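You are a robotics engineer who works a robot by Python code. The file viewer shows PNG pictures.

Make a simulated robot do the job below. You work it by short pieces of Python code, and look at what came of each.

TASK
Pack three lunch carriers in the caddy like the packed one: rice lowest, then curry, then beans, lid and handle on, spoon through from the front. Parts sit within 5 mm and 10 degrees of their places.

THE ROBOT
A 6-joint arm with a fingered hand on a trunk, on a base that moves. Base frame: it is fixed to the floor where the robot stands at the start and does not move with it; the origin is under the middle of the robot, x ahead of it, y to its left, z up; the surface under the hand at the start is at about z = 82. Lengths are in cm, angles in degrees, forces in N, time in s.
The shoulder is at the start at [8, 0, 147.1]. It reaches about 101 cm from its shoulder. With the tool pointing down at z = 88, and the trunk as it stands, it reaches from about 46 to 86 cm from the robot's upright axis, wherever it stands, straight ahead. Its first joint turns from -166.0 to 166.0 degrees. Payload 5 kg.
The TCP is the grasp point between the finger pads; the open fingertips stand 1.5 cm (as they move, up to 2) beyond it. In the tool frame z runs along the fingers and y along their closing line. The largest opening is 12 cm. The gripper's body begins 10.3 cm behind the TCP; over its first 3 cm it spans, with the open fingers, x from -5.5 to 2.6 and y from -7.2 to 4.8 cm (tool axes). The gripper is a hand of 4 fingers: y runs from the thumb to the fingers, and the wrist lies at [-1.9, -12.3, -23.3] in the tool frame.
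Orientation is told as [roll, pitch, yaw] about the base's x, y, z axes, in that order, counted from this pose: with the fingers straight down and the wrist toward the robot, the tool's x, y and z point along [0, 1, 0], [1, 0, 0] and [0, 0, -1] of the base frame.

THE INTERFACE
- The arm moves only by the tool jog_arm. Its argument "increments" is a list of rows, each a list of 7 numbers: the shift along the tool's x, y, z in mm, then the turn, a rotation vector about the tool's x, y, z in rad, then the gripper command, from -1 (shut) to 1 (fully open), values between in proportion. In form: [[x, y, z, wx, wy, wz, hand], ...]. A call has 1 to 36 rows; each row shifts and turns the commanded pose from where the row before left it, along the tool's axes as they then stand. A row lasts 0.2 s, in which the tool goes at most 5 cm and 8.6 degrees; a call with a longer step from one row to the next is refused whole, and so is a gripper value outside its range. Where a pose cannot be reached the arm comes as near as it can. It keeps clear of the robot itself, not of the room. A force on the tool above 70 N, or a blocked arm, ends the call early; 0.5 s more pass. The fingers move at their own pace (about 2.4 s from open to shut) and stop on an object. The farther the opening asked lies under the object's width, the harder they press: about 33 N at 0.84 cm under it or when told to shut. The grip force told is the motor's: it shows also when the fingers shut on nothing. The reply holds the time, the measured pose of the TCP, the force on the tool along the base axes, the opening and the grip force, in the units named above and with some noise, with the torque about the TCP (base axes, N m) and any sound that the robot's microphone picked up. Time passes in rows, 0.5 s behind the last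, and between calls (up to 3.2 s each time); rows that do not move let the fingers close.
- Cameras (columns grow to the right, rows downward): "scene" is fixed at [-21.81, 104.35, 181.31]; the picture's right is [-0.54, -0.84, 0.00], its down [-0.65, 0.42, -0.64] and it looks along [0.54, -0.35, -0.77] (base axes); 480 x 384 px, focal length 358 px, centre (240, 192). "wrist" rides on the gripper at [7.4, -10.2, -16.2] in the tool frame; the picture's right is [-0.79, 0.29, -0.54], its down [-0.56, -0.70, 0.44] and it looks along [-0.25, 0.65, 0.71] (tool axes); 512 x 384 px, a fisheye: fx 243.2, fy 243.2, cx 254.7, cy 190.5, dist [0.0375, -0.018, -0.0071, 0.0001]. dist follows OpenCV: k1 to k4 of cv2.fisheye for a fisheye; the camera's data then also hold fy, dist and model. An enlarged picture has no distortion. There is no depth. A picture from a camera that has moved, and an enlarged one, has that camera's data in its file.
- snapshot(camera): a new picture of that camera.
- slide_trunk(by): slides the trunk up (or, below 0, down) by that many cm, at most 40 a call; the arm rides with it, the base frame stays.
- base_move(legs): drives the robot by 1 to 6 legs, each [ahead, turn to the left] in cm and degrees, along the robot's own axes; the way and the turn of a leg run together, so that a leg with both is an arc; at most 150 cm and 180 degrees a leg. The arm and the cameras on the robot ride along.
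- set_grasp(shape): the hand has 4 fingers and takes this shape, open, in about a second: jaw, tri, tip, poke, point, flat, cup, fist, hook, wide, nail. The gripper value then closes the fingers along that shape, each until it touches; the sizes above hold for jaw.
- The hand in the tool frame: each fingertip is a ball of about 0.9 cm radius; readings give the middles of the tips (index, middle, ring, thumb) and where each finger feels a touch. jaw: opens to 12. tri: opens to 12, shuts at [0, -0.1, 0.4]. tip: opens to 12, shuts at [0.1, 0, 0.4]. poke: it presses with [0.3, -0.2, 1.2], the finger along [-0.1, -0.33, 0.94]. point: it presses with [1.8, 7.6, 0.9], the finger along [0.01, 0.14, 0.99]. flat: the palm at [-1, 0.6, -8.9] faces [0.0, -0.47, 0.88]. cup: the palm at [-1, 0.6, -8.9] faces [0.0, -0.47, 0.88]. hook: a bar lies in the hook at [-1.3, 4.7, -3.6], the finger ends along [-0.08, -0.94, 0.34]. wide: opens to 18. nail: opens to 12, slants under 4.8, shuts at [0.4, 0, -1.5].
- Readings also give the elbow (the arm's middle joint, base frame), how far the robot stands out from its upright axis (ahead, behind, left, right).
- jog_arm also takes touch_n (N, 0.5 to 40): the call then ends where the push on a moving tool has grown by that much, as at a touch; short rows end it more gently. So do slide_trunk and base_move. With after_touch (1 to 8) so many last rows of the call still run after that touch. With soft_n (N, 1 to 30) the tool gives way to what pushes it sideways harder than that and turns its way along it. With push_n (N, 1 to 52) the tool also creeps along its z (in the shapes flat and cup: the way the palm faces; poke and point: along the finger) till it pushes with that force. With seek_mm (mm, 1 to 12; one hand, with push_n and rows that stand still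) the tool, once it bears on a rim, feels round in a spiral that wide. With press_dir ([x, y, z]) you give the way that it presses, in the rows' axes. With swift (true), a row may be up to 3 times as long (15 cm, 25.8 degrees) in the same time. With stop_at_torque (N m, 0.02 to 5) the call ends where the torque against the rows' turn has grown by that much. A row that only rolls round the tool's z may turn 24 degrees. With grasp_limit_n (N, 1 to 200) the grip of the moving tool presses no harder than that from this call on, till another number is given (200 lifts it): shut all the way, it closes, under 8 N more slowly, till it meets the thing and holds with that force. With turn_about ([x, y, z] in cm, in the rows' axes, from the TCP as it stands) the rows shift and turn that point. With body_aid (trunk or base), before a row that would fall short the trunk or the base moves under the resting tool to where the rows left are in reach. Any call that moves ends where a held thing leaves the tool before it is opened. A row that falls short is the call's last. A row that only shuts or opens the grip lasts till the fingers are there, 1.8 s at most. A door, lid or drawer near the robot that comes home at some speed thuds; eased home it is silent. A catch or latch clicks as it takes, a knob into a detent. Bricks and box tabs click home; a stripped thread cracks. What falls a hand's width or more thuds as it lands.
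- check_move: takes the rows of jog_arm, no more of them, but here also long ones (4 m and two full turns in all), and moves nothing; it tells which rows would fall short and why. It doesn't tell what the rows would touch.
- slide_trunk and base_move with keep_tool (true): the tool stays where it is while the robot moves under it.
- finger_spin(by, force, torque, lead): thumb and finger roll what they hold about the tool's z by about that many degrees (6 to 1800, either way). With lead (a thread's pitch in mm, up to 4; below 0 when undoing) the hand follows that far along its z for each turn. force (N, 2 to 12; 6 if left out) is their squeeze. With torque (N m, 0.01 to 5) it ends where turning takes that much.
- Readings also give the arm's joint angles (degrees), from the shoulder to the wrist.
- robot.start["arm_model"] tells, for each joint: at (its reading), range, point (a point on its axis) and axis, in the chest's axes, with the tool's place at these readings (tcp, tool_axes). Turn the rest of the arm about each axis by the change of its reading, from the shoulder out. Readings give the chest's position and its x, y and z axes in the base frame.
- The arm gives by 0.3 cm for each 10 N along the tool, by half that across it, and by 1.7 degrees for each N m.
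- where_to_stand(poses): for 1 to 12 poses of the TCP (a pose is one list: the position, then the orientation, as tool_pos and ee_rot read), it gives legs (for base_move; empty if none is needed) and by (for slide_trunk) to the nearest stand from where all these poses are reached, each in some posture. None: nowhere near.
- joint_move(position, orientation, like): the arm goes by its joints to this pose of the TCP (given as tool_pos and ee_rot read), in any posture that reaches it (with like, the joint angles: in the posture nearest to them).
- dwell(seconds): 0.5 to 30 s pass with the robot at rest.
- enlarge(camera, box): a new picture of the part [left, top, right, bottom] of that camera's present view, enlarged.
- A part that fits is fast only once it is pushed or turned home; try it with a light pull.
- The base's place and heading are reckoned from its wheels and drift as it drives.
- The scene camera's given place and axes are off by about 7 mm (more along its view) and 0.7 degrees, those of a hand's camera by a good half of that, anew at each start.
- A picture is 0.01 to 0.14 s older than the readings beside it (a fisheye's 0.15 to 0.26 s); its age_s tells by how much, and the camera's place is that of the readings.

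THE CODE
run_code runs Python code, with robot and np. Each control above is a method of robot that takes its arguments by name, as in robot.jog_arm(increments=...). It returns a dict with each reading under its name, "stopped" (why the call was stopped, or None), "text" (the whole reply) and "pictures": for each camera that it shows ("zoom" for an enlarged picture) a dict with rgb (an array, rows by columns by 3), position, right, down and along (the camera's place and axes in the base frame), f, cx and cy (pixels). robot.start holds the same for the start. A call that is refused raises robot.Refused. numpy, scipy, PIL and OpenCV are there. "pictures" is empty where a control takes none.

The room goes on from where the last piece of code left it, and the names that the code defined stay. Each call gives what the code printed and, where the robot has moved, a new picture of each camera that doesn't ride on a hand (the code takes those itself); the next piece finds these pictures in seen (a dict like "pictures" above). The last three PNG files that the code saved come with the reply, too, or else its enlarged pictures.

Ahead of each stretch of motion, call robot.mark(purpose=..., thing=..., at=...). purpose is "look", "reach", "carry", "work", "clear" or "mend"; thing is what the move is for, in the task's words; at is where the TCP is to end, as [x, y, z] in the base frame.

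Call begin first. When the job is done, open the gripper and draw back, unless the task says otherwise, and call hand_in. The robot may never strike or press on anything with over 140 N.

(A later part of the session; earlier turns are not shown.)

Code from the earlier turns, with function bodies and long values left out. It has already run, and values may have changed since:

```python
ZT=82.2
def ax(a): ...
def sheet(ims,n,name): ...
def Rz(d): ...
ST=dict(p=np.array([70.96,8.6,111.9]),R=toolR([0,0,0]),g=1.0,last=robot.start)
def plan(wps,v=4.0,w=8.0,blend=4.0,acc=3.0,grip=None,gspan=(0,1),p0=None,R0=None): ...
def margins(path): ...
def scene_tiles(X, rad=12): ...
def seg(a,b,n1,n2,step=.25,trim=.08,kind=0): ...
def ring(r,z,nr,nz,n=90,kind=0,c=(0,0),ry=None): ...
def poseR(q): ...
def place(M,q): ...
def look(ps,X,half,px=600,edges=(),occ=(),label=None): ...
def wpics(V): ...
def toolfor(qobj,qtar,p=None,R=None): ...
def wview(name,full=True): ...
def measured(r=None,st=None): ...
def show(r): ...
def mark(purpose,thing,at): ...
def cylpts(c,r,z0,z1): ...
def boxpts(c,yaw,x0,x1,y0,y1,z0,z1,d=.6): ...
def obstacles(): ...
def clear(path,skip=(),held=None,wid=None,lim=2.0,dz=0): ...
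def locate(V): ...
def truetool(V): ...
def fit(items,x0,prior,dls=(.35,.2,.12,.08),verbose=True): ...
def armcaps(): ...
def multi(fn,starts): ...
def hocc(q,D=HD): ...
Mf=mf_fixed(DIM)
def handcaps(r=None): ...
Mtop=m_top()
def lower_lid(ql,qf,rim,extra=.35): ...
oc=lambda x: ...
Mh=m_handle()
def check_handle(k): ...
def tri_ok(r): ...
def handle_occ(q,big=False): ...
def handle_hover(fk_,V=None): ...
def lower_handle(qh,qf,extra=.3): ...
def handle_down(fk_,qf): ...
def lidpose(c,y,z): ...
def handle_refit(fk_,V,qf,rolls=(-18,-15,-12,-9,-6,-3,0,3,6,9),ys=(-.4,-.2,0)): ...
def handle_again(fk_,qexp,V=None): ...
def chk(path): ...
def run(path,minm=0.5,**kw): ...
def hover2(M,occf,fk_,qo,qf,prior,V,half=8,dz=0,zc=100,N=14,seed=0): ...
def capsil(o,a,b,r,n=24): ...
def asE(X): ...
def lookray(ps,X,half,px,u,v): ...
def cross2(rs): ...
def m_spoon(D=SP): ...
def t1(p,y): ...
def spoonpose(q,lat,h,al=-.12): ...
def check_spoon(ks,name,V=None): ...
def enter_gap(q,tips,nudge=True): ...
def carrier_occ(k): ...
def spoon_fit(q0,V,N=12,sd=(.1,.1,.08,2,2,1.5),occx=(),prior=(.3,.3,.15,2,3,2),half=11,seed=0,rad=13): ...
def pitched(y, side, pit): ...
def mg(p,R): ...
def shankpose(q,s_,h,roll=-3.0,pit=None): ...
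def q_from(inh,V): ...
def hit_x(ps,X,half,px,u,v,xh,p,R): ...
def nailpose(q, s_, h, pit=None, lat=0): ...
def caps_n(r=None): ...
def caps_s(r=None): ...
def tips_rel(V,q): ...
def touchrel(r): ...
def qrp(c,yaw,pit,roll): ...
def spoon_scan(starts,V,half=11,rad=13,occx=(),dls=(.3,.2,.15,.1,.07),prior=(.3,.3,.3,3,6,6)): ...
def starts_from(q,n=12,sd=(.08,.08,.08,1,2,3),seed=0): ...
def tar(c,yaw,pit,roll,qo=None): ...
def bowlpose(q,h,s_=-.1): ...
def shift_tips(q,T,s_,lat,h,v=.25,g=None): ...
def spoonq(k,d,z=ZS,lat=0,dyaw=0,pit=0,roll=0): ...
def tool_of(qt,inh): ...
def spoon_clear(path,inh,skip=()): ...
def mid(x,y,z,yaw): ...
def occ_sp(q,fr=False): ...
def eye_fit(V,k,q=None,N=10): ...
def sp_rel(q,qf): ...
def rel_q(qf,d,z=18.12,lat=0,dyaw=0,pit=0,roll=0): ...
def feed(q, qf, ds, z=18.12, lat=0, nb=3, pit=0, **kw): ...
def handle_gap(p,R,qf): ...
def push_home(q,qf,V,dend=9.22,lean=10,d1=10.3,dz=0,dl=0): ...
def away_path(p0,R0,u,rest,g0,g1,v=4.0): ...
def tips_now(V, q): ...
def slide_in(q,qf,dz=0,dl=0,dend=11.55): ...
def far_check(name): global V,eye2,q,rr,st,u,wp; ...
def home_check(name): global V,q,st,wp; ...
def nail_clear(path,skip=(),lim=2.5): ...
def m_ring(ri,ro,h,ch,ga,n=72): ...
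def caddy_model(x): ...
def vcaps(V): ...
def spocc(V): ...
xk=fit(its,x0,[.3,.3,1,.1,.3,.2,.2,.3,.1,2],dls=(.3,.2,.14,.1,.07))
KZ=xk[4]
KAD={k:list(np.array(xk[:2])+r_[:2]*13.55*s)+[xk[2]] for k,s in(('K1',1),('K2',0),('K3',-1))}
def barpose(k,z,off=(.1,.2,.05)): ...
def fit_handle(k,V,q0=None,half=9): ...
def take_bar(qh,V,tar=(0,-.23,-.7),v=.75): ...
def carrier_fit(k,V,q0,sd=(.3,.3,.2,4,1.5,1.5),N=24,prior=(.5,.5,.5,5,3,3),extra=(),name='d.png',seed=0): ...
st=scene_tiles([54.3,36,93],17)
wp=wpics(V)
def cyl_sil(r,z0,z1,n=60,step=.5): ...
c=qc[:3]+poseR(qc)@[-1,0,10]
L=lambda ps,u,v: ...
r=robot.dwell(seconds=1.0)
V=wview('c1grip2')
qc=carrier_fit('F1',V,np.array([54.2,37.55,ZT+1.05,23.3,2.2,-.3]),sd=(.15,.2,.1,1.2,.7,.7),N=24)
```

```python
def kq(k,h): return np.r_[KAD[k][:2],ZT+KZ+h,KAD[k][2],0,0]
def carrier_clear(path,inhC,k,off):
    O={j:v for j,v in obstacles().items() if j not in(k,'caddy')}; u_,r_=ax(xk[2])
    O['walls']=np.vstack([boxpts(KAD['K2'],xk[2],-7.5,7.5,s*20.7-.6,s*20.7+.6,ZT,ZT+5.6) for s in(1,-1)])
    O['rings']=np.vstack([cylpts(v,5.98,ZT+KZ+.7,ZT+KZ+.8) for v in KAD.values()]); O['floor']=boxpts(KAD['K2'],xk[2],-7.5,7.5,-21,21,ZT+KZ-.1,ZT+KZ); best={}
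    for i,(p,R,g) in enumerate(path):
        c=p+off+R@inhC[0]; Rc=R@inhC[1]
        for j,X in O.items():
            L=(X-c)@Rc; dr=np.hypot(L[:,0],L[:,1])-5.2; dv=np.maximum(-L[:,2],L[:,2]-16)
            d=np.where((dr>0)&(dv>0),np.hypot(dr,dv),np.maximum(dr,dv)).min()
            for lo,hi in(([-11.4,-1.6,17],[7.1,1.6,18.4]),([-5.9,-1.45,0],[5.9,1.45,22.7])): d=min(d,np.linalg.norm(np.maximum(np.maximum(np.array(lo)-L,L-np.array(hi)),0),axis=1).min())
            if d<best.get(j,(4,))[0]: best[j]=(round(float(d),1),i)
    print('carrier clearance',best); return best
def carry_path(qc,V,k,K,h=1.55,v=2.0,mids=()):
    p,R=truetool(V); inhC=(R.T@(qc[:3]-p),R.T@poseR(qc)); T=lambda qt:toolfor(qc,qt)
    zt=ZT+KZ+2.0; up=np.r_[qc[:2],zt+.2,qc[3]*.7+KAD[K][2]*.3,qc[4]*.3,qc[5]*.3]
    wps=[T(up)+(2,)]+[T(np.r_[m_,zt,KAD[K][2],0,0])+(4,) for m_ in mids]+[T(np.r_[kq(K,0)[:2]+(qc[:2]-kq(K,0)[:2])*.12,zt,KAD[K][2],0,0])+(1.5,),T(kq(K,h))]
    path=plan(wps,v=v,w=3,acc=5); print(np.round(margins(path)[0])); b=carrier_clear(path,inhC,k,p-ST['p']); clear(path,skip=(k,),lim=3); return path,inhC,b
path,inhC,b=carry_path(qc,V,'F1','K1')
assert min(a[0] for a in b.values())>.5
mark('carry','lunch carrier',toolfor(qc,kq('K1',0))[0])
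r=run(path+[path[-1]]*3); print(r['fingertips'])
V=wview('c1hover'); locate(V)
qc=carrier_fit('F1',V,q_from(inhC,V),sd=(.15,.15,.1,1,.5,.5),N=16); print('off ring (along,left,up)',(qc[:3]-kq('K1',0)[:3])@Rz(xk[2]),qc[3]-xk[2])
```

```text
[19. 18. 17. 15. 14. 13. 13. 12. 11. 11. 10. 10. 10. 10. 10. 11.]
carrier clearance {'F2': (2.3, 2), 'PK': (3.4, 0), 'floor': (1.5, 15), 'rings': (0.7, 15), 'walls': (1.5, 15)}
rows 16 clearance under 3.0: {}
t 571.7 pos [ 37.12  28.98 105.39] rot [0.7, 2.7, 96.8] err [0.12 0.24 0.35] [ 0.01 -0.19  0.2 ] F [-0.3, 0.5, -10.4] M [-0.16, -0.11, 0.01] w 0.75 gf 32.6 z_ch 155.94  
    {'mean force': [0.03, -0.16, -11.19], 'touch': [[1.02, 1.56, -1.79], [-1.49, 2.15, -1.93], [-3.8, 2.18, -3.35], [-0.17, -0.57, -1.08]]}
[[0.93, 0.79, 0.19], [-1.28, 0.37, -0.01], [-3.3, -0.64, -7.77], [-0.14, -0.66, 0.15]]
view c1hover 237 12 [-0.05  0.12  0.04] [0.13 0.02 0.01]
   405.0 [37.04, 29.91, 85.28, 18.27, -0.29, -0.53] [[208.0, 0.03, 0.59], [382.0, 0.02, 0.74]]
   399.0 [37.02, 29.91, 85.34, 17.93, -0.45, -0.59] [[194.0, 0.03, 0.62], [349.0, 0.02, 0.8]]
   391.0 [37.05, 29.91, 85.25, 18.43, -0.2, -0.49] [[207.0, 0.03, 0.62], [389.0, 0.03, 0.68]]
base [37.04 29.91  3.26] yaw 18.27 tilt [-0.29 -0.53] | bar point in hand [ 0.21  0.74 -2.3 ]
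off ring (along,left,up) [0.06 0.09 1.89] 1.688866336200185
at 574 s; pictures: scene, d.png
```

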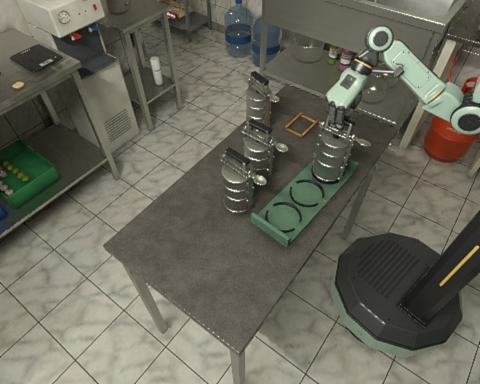

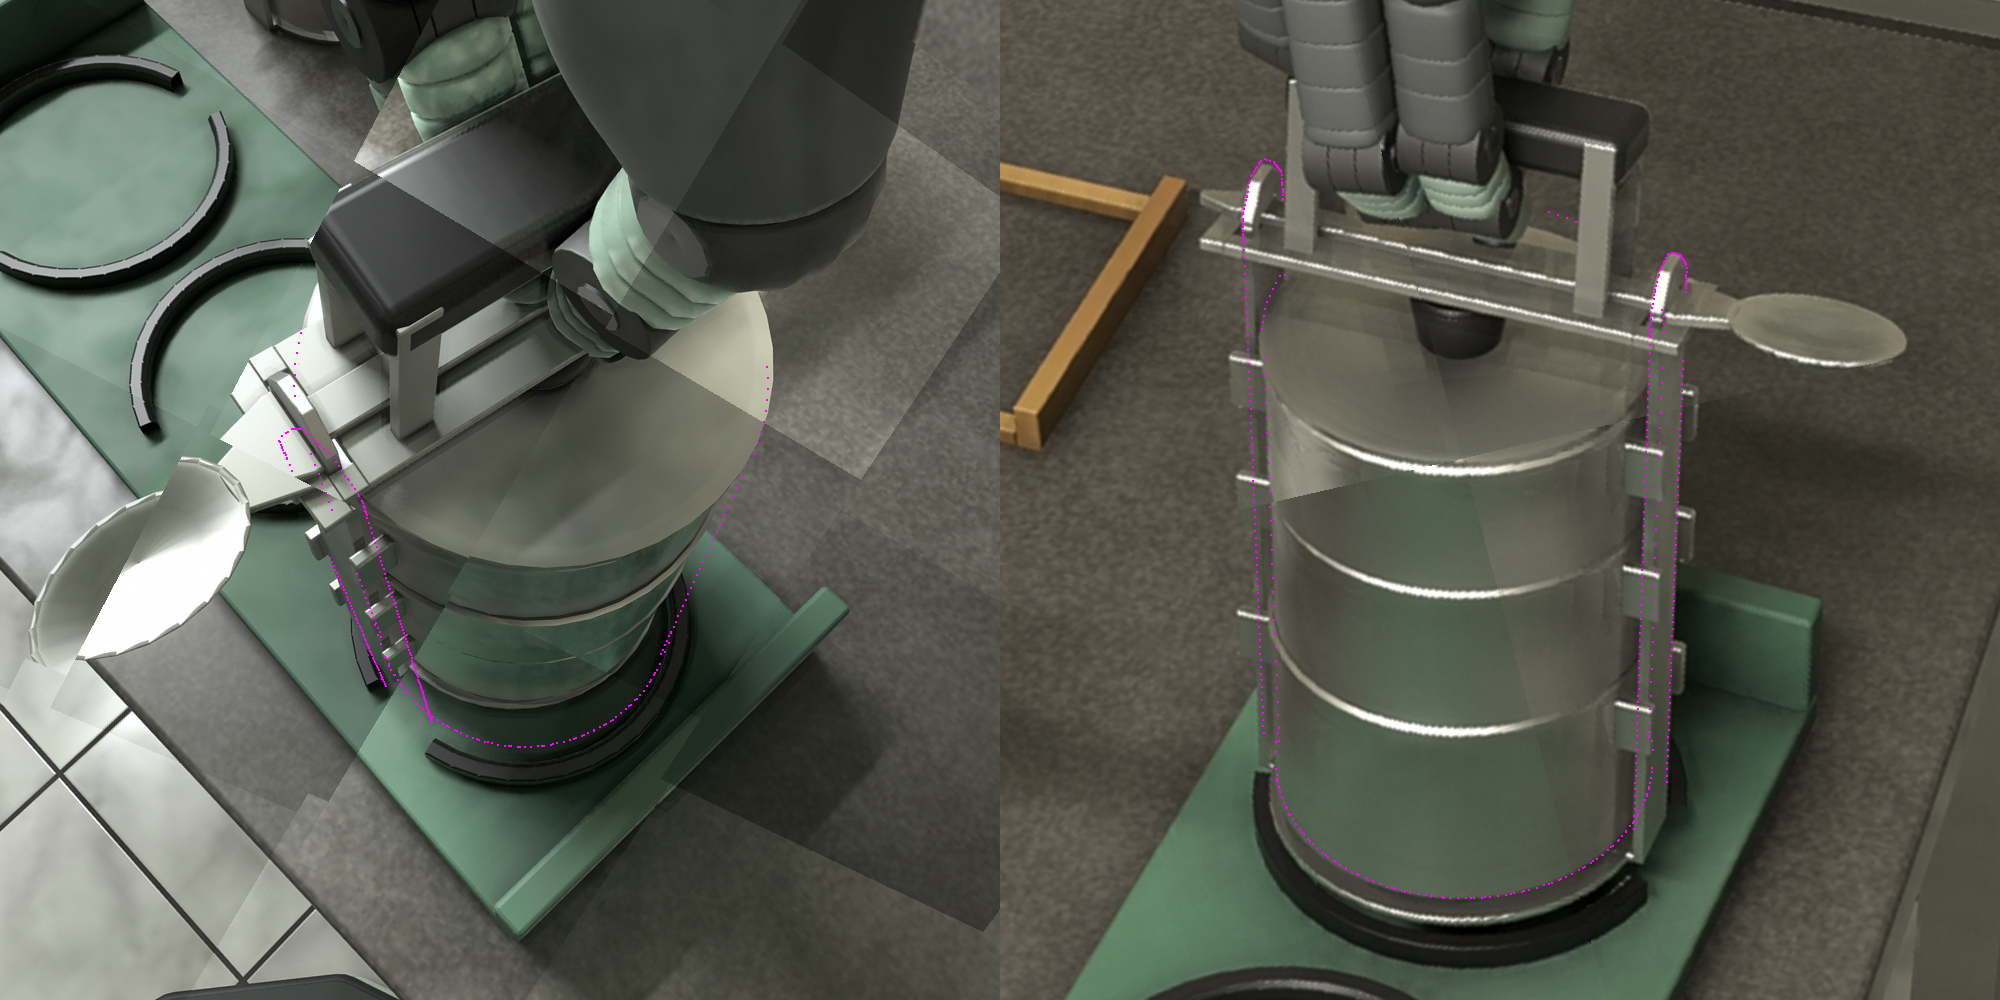

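```python
V=wview('c1hover2'); locate(V)
qc=carrier_fit('F1',V,np.array([36.9,30.7,85.1,18,1.5,-.5]),sd=(.2,.3,.15,1.5,1,.5),N=24); print('off ring (along,left,up)',(qc[:3]-kq('K1',0)[:3])@Rz(xk[2]),qc[3]-xk[2]); print(truetool(V)[0], measured(ST['last'],2)[0])
```

```text
view c1hover2 172 12 [-0.03  0.09  0.04] [0.09 0.   0.02]
   403.0 [36.57, 30.64, 85.2, 18.72, 1.95, 0.94] [[150.0, 0.03, 0.56], [412.0, 0.02, 0.77]]
   403.0 [36.35, 30.92, 85.23, 18.18, 1.06, 0.25] [[223.0, 0.01, 0.8], [334.0, 0.02, 0.67]]
   376.0 [36.37, 30.89, 85.39, 18.47, 1.05, 0.15] [[219.0, 0.02, 0.76], [370.0, 0.03, 0.57]]
base [36.57 30.64  3.17] yaw 18.72 tilt [1.95 0.94] | bar point in hand [ 0.12  0.6  -2.19]
off ring (along,left,up) [-0.18  0.93  1.81] 2.1363943701722796
[ 37.11  29.19 105.23] [ 37.12  28.98 105.39]
at 574 s; pictures: d.png
```

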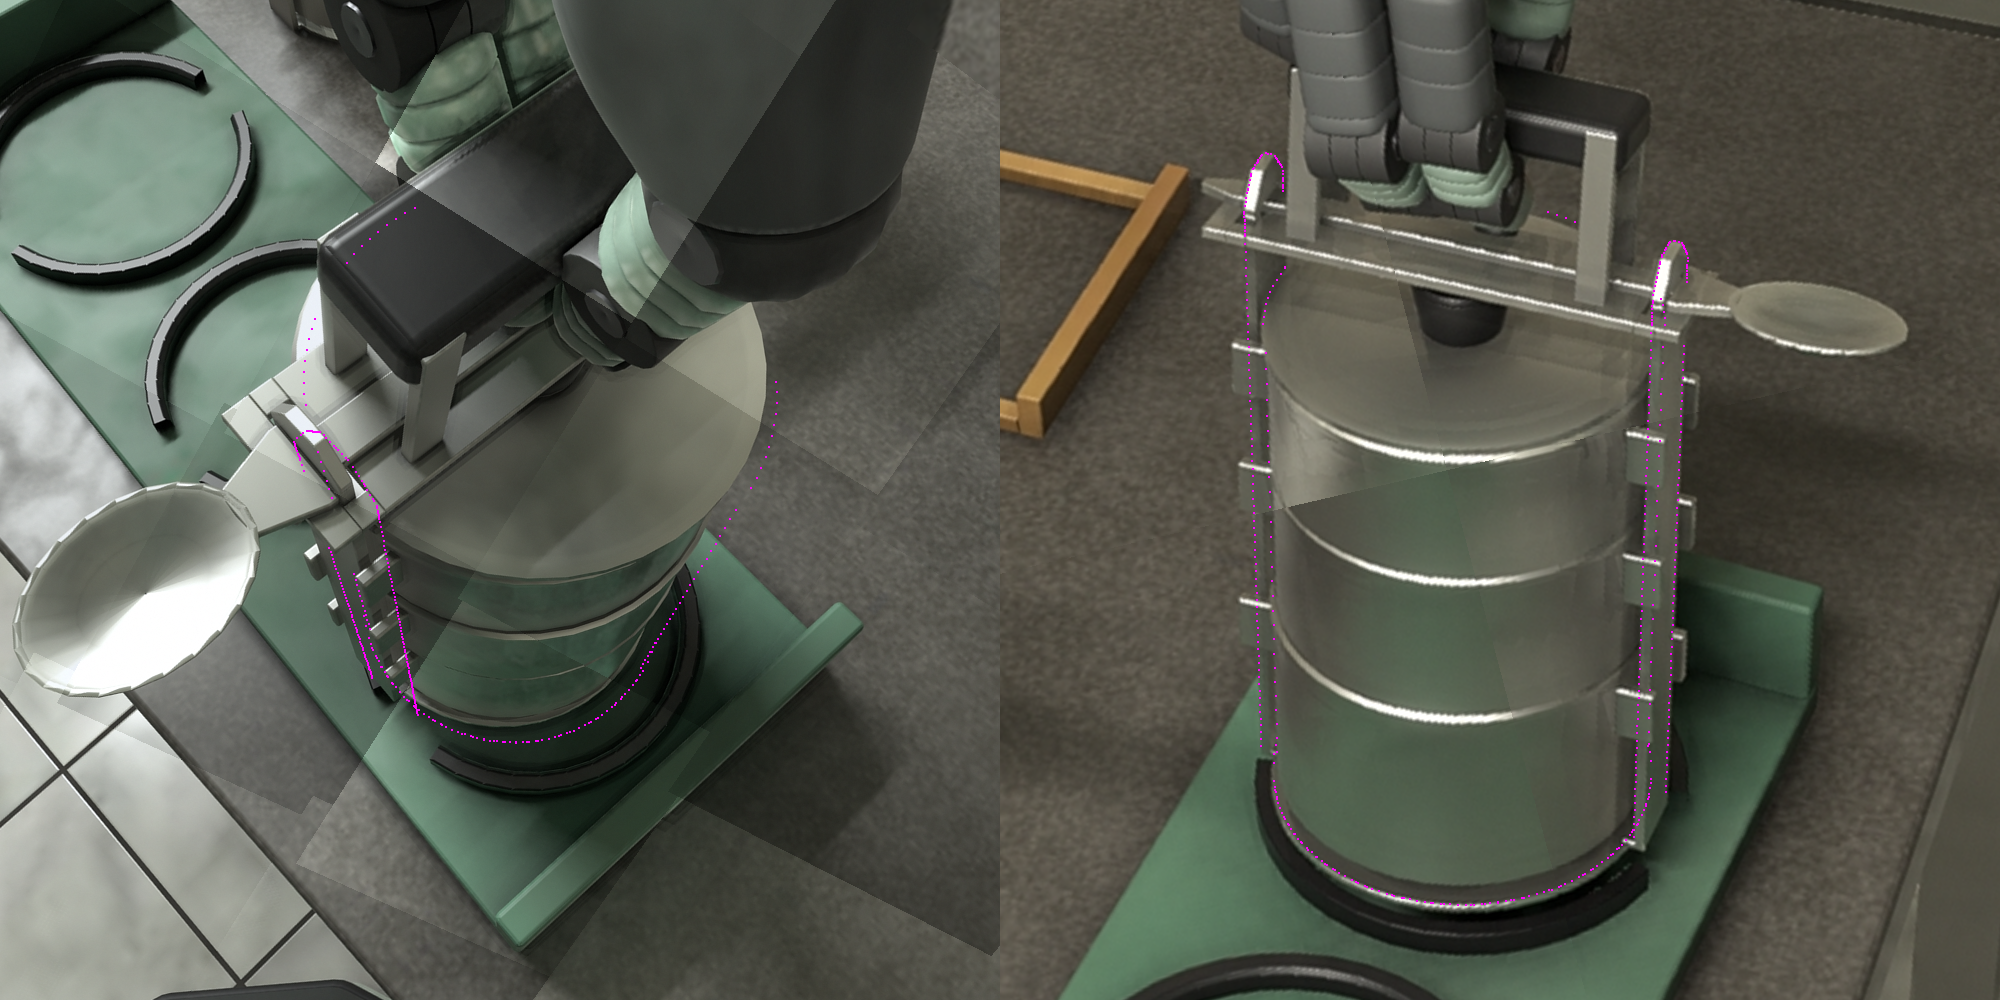

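```python
qa=carrier_fit('F1',V,np.array([36.3,31.2,85.6,18.2,1.0,.5]),sd=(.15,.25,.2,1,.7,.4),N=24,name='e.png')
r=robot.dwell(seconds=0.7); show(r); print(r['fingertips'])
V=wview('c1hover3'); locate(V)
qc=carrier_fit('F1',V,qa,sd=(.2,.3,.15,1,.7,.5),N=24); print('off ring (along,left,up)',(qc[:3]-kq('K1',0)[:3])@Rz(xk[2]),qc[3]-xk[2]); print(truetool(V)[0], measured(ST['last'],2)[0])
```

```text
427.0 [36.21, 31.07, 85.49, 18.07, 2.53, 1.46] [[226.0, 0.03, 0.67], [396.0, 0.02, 0.7]]
   397.0 [36.09, 31.2, 85.7, 17.47, 2.03, 1.13] [[197.0, 0.03, 0.68], [369.0, 0.02, 0.72]]
   379.0 [36.11, 31.12, 85.93, 17.13, 1.51, 1.14] [[209.0, 0.02, 0.72], [359.0, 0.02, 0.64]]
base [36.21 31.07  3.46] yaw 18.07 tilt [2.53 1.46] | bar point in hand [ 0.26  0.8  -2.47]
t 575.1 pos [ 37.2   28.94 105.31] rot [0.9, 2.9, 96.8] err [0.19 0.2  0.27] [-0.21 -0.01  0.19] F [-0.1, -1.5, -10.6] M [-0.16, -0.07, 0.0] w 0.56 gf 32.8 z_ch 155.94  
    {'mean force': [-0.12, 0.0, -11.28], 'touch': [[1.08, 1.54, -1.66], [-1.04, 1.97, -1.9], [-3.82, 2.1, -3.28], [-0.04, -0.62, -1.05]]}
[[1.0, 0.8, 0.25], [-1.01, 0.28, -0.13], [-3.3, -0.64, -7.77], [-0.02, -0.66, 0.1]]
view c1hover3 134 13 [0.02 0.06 0.13] [ 0.08  0.02 -0.01]
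   504.0 [36.46, 31.04, 85.51, 14.74, 2.54, 0.96] [[276.0, 0.02, 0.72], [388.0, 0.01, 0.78]]
   493.0 [36.45, 31.09, 85.55, 14.97, 2.58, 0.9] [[249.0, 0.01, 0.76], [366.0, 0.01, 0.83]]
   476.0 [36.44, 31.07, 85.36, 14.92, 2.83, 1.21] [[264.0, 0.02, 0.79], [365.0, 0.02, 0.73]]
base [36.46 31.04  3.49] yaw 14.74 tilt [2.54 0.96] | bar point in hand [ 0.21  0.83 -2.48]
off ring (along,left,up) [-0.18  1.35  2.12] -1.8433549563995708
[ 37.11  29.13 105.25] [ 37.2   28.94 105.31]
at 576 s; pictures: scene, e.png, d.png
```

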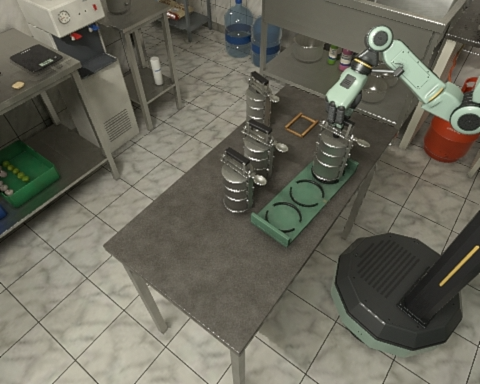

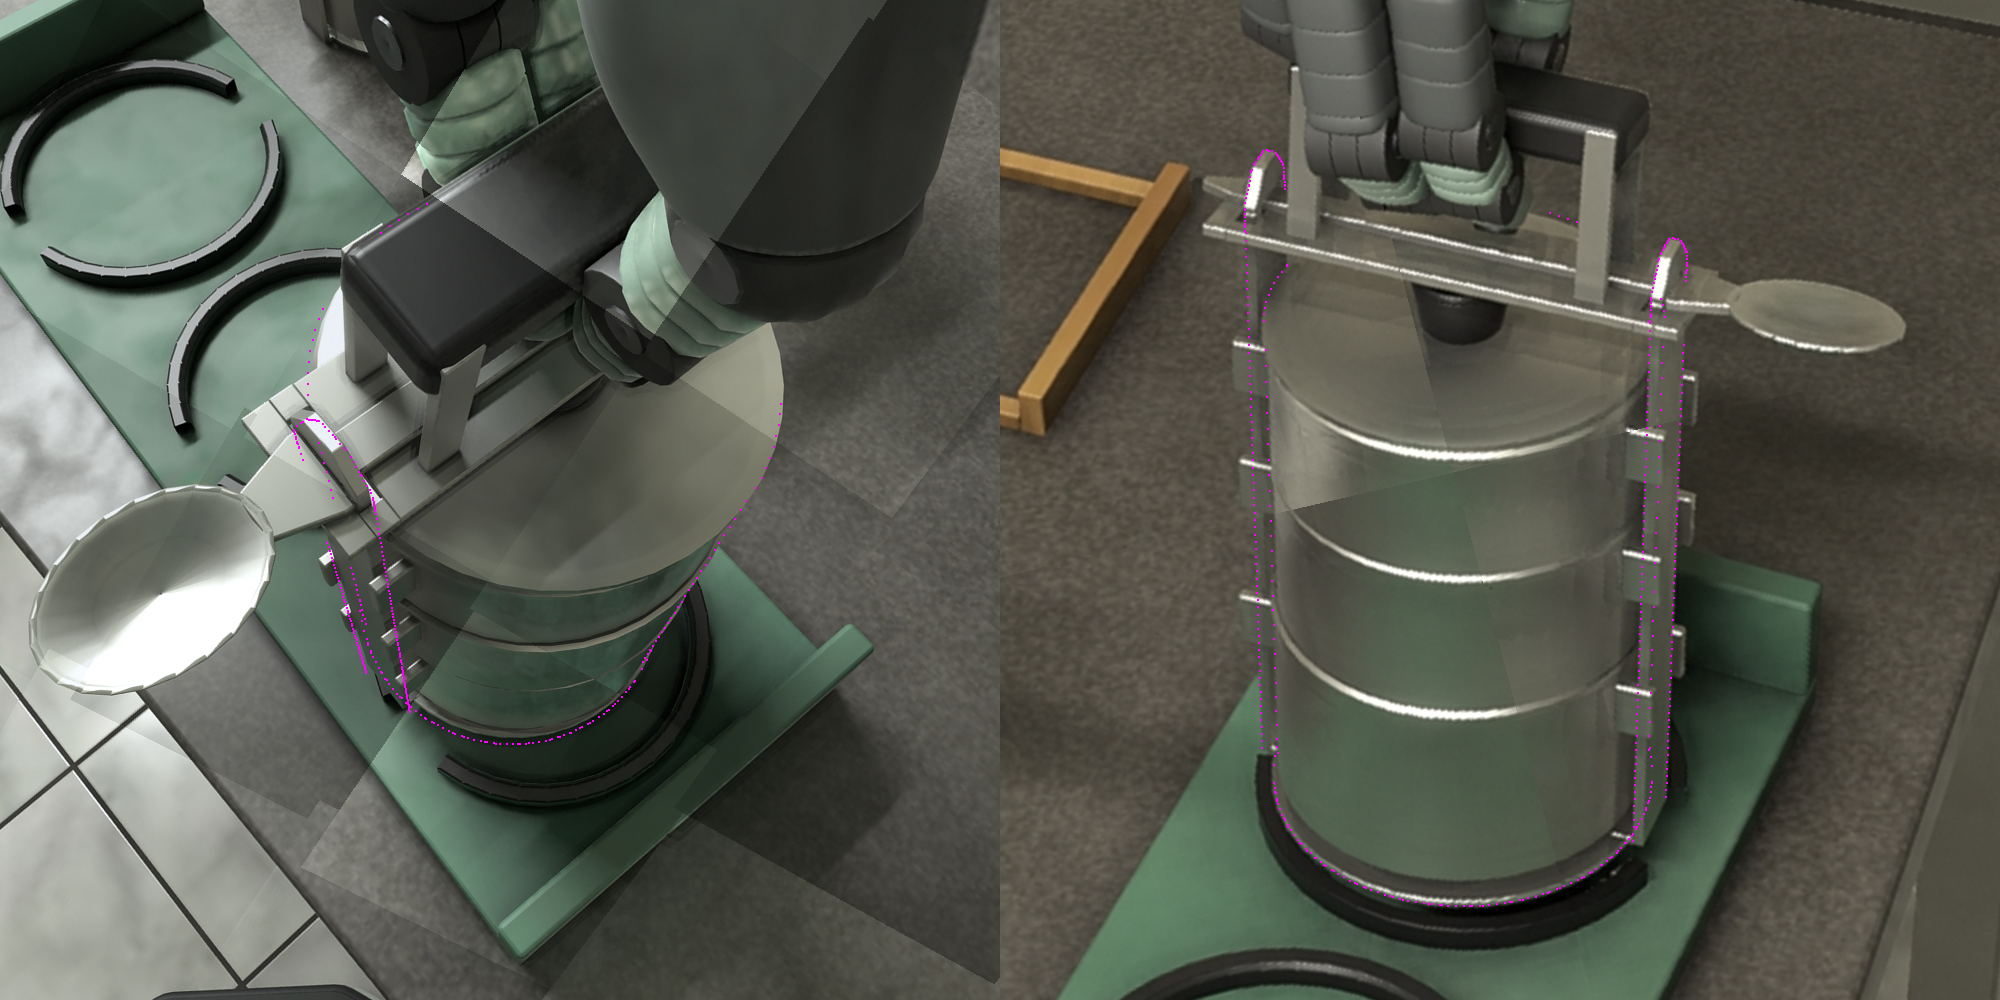

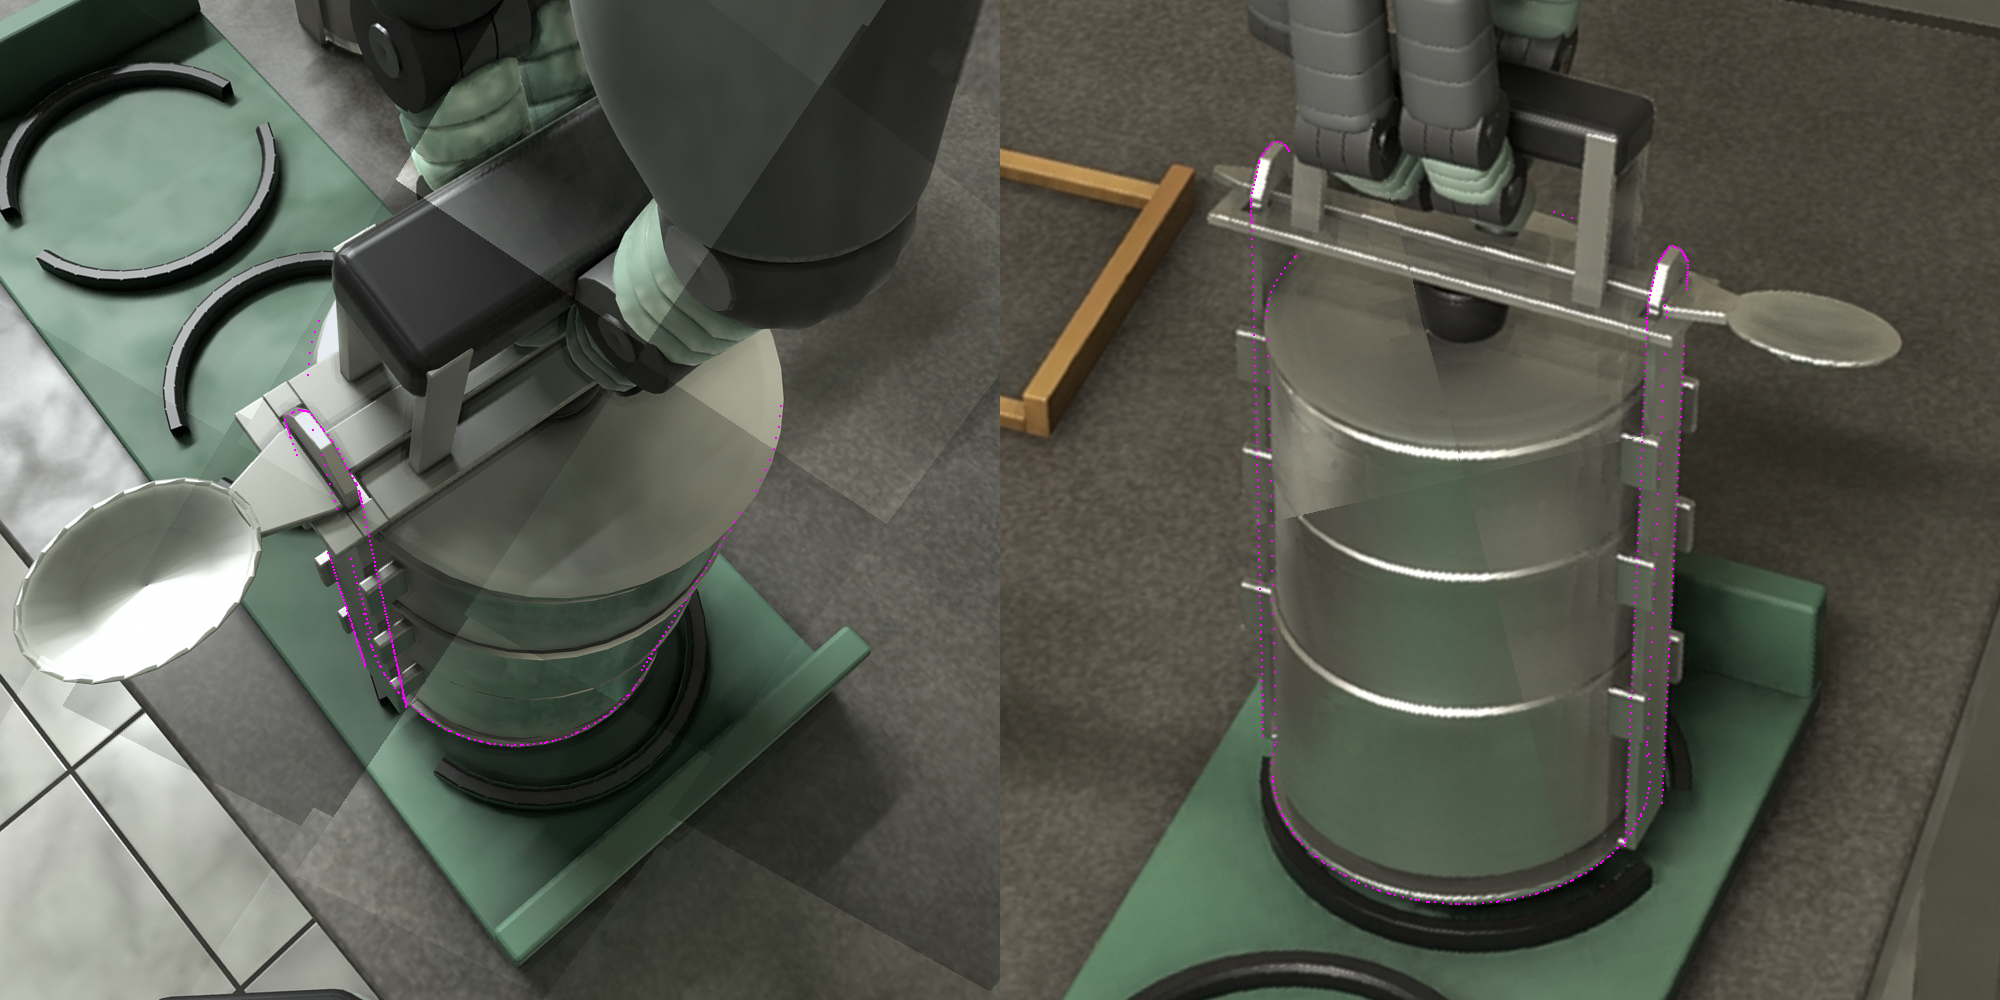

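```python
def handle6(V,qc,rolls=(0,4,8,12,16),name='e.png'):
    c0=qc[:3]+poseR(qc)@[0,0,17.7]; st=scene_tiles(c0,12); wp=wpics(V); caps=handcaps(); ac=armcaps(); rng=np.random.default_rng(0); u,rr=ax(qc[3])
    pit=np.degrees(np.arcsin(poseR(qc)[2,0]))
    oc=lambda x:caps+hocc(x)+[(c0+u*s*5.37+[0,0,.6],c0+u*s*5.37+[0,0,1],.75) for s in(1,-1)]+[(c0-u*6.3+[0,0,.4],c0-u*9+[0,0,.4],.8)]
    fn=lambda x:place(Mh,x); its=[(wp,fn,oc,1),(st,fn,lambda x:oc(x)+ac,.7)]
    x=multi(lambda x:fit(its,x,[.3,.3,.2,2,4,2],dls=(.25,.18,.13,.1,.07),verbose=False),[qrp(c0+rng.normal(size=3)*.07,qc[3],pit,ro+rng.normal()) for ro in rolls for _ in range(4)])
    sheet([look(ps,x[:3]+[0,0,2],7.5,1000,[fn(x)],oc(x)) for ps in(wp,st)],2,name); Rs=poseR(x)
    print('handle yaw %.1f pitch %.1f roll %.1f'%(x[3],np.degrees(np.arcsin(Rs[2,0])),np.degrees(np.arcsin(Rs[2,1]))),'plate in frame',(x[:3]-qc[:3])@poseR(qc)); return x
qh=handle6(V,qc)
```

```text
123.0 [36.76, 30.44, 103.26, 14.93, 8.22, 2.39] [[55.0, 0.02, 0.96], [79.0, 0.01, 0.89]]
   123.0 [36.79, 30.43, 103.12, 14.58, 12.13, 3.6] [[58.0, 0.01, 0.88], [82.0, 0.01, 0.88]]
   123.0 [36.79, 30.43, 103.12, 14.59, 12.14, 3.59] [[58.0, 0.01, 0.88], [82.0, 0.01, 0.88]]
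handle yaw 14.9 pitch -0.2 roll 8.6 plate in frame [ 0.05  0.17 17.75]
at 576 s; pictures: e.png
```

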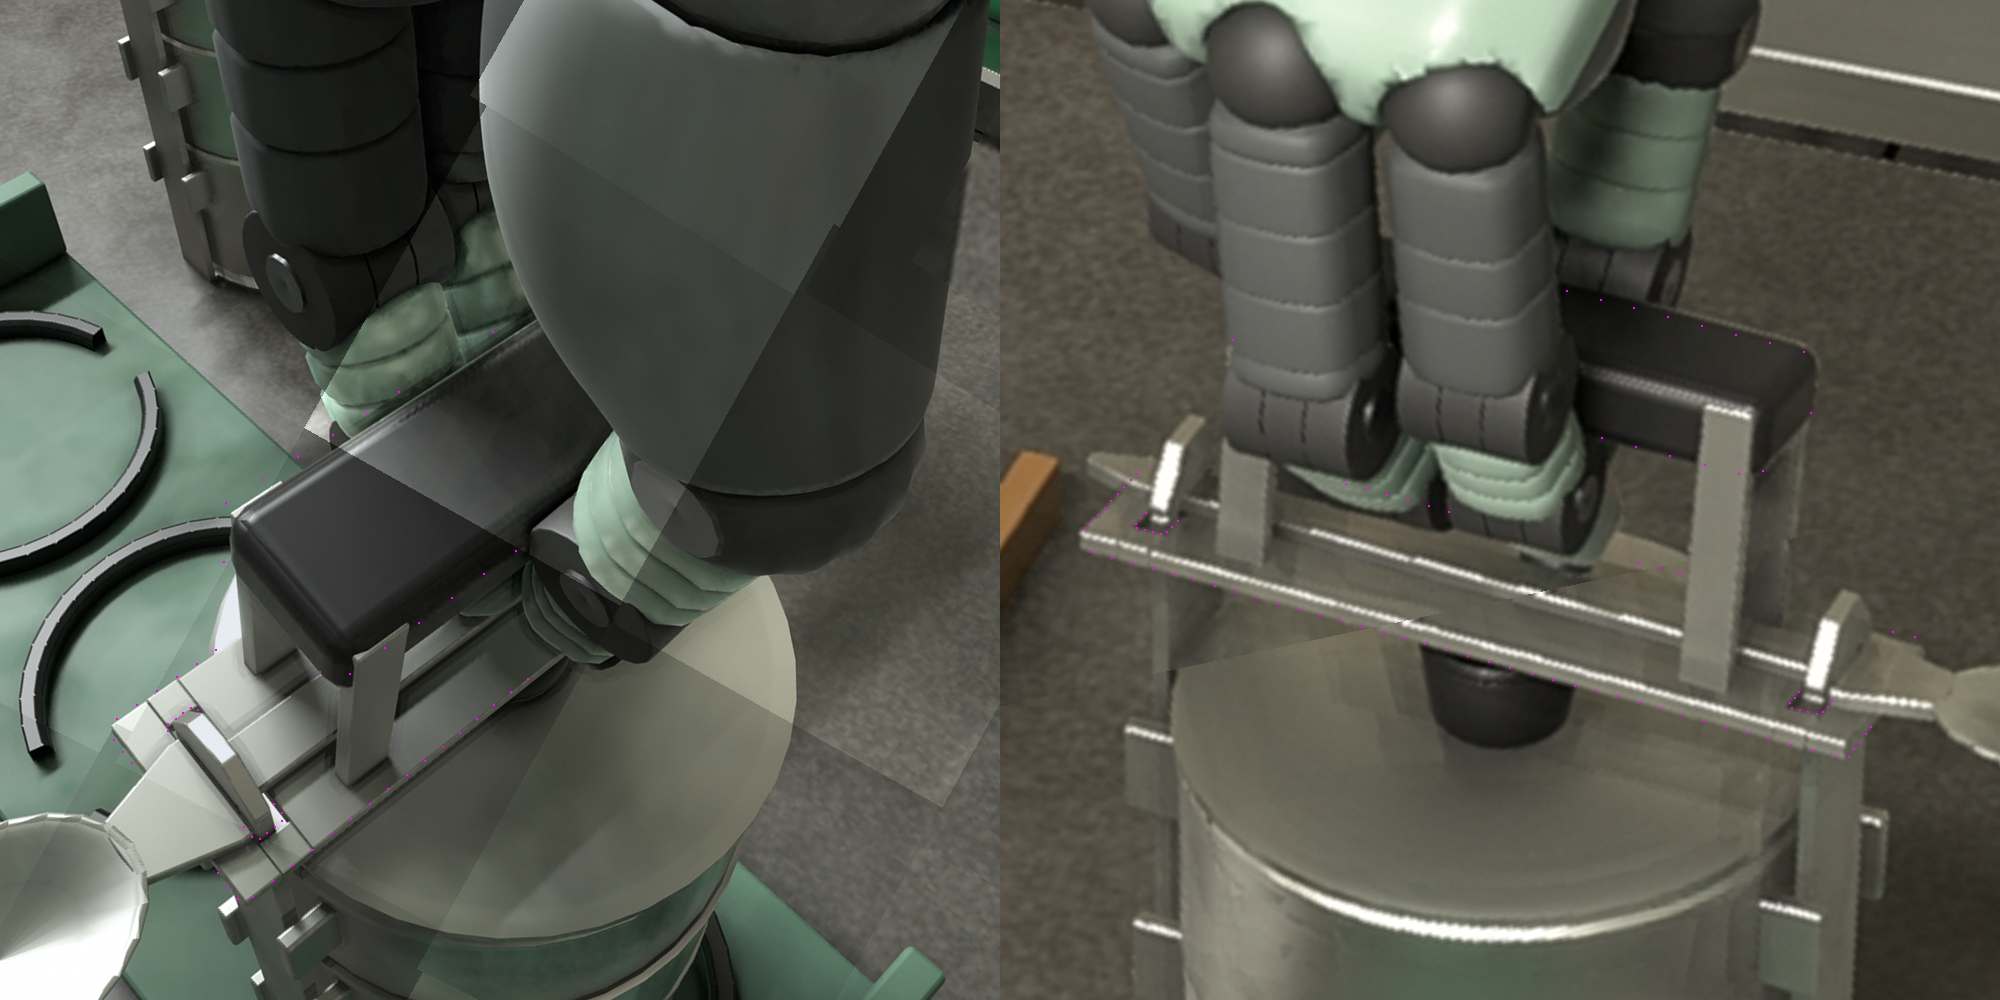

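```python
def level_to(qc,roll,V,K,h,pit=None,dl=0):
    u,rr=ax(qc[3]); Rq=poseR(qc); pit=np.degrees(np.arcsin(Rq[2,0])) if pit is None else pit
    qs=qrp(qc[:3]+Rq@[0,0,18.2],qc[3],pit,roll); qt=kq(K,h+18.2); qt[:3]-=ax(qt[3])[1]*dl; return toolfor(qs,qt)
p1,R1=level_to(qc,11.5,V,'K1',1.45)
path=plan([(p1,R1)],v=.6,w=1.6,acc=3); print(np.round(margins(path)[0])); clear(path,skip=('F1',),lim=3)
r=run(path+[path[-1]]*3); print(r['fingertips'])
wview('x',); V=wview('c1hover4'); locate(V)
qc=carrier_fit('F1',V,kq('K1',1.45),sd=(.2,.4,.15,2,1,.5),N=24); print('off ring (along,left,up)',(qc[:3]-kq('K1',0)[:3])@Rz(xk[2]),qc[3]-xk[2])
qh=handle6(V,qc,rolls=(-4,0,4,8))
```

```text
[10. 10. 10.  9.  8.  8.  7.  7.  6.  6.  6.]
rows 11 clearance under 3.0: {}
t 578.5 pos [ 37.44  28.97 104.86] rot [-1.0, 14.1, 98.2] err [0.23 0.37 0.2 ] [-0.11  0.15 -0.02] F [1.0, -0.2, -11.3] M [-0.15, -0.12, 0.01] w 0.46 gf 32.9 z_ch 155.94  
    {'mean force': [-0.24, -0.12, -11.09], 'touch': [[1.47, 1.58, -2.07], [-0.87, 1.92, -2.0], [-3.77, 1.93, -3.38], [0.2, -0.56, -1.03]]}
[[1.28, 0.83, 0.24], [-1.09, 0.05, -0.29], [-3.3, -0.53, -7.73], [0.3, -0.75, 0.2]]
view c1hover4 219 15 [-0.01  0.04  0.12] [ 0.06  0.01 -0.04]
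   426.0 [37.24, 29.75, 84.86, 14.92, -0.6, -1.07] [[221.0, 0.02, 0.68], [377.0, 0.02, 0.73]]
   396.0 [37.18, 29.83, 84.91, 15.02, 0.14, -0.57] [[209.0, 0.02, 0.66], [363.0, 0.02, 0.71]]
   393.0 [37.18, 29.55, 84.53, 12.07, 0.23, -0.17] [[224.0, 0.03, 0.66], [334.0, 0.02, 0.73]]
base [37.24 29.75  2.83] yaw 14.92 tilt [-0.6  -1.07] | bar point in hand [ 0.26  0.42 -2.41]
off ring (along,left,up) [ 0.21 -0.12  1.47] -1.6603031531097692
   110.0 [36.87, 30.1, 102.53, 14.24, 1.94, 0.91] [[49.0, 0.01, 0.92], [72.0, 0.01, 0.9]]
   109.0 [36.87, 30.1, 102.53, 14.25, 1.9, 0.9] [[49.0, 0.01, 0.92], [72.0, 0.01, 0.89]]
   104.0 [36.86, 30.11, 102.53, 14.59, 2.2, 0.69] [[48.0, 0.01, 0.85], [77.0, 0.01, 0.82]]
handle yaw 14.2 pitch -0.4 roll 2.1 plate in frame [ 0.    0.16 17.68]
at 579 s; pictures: scene, d.png, e.png
```

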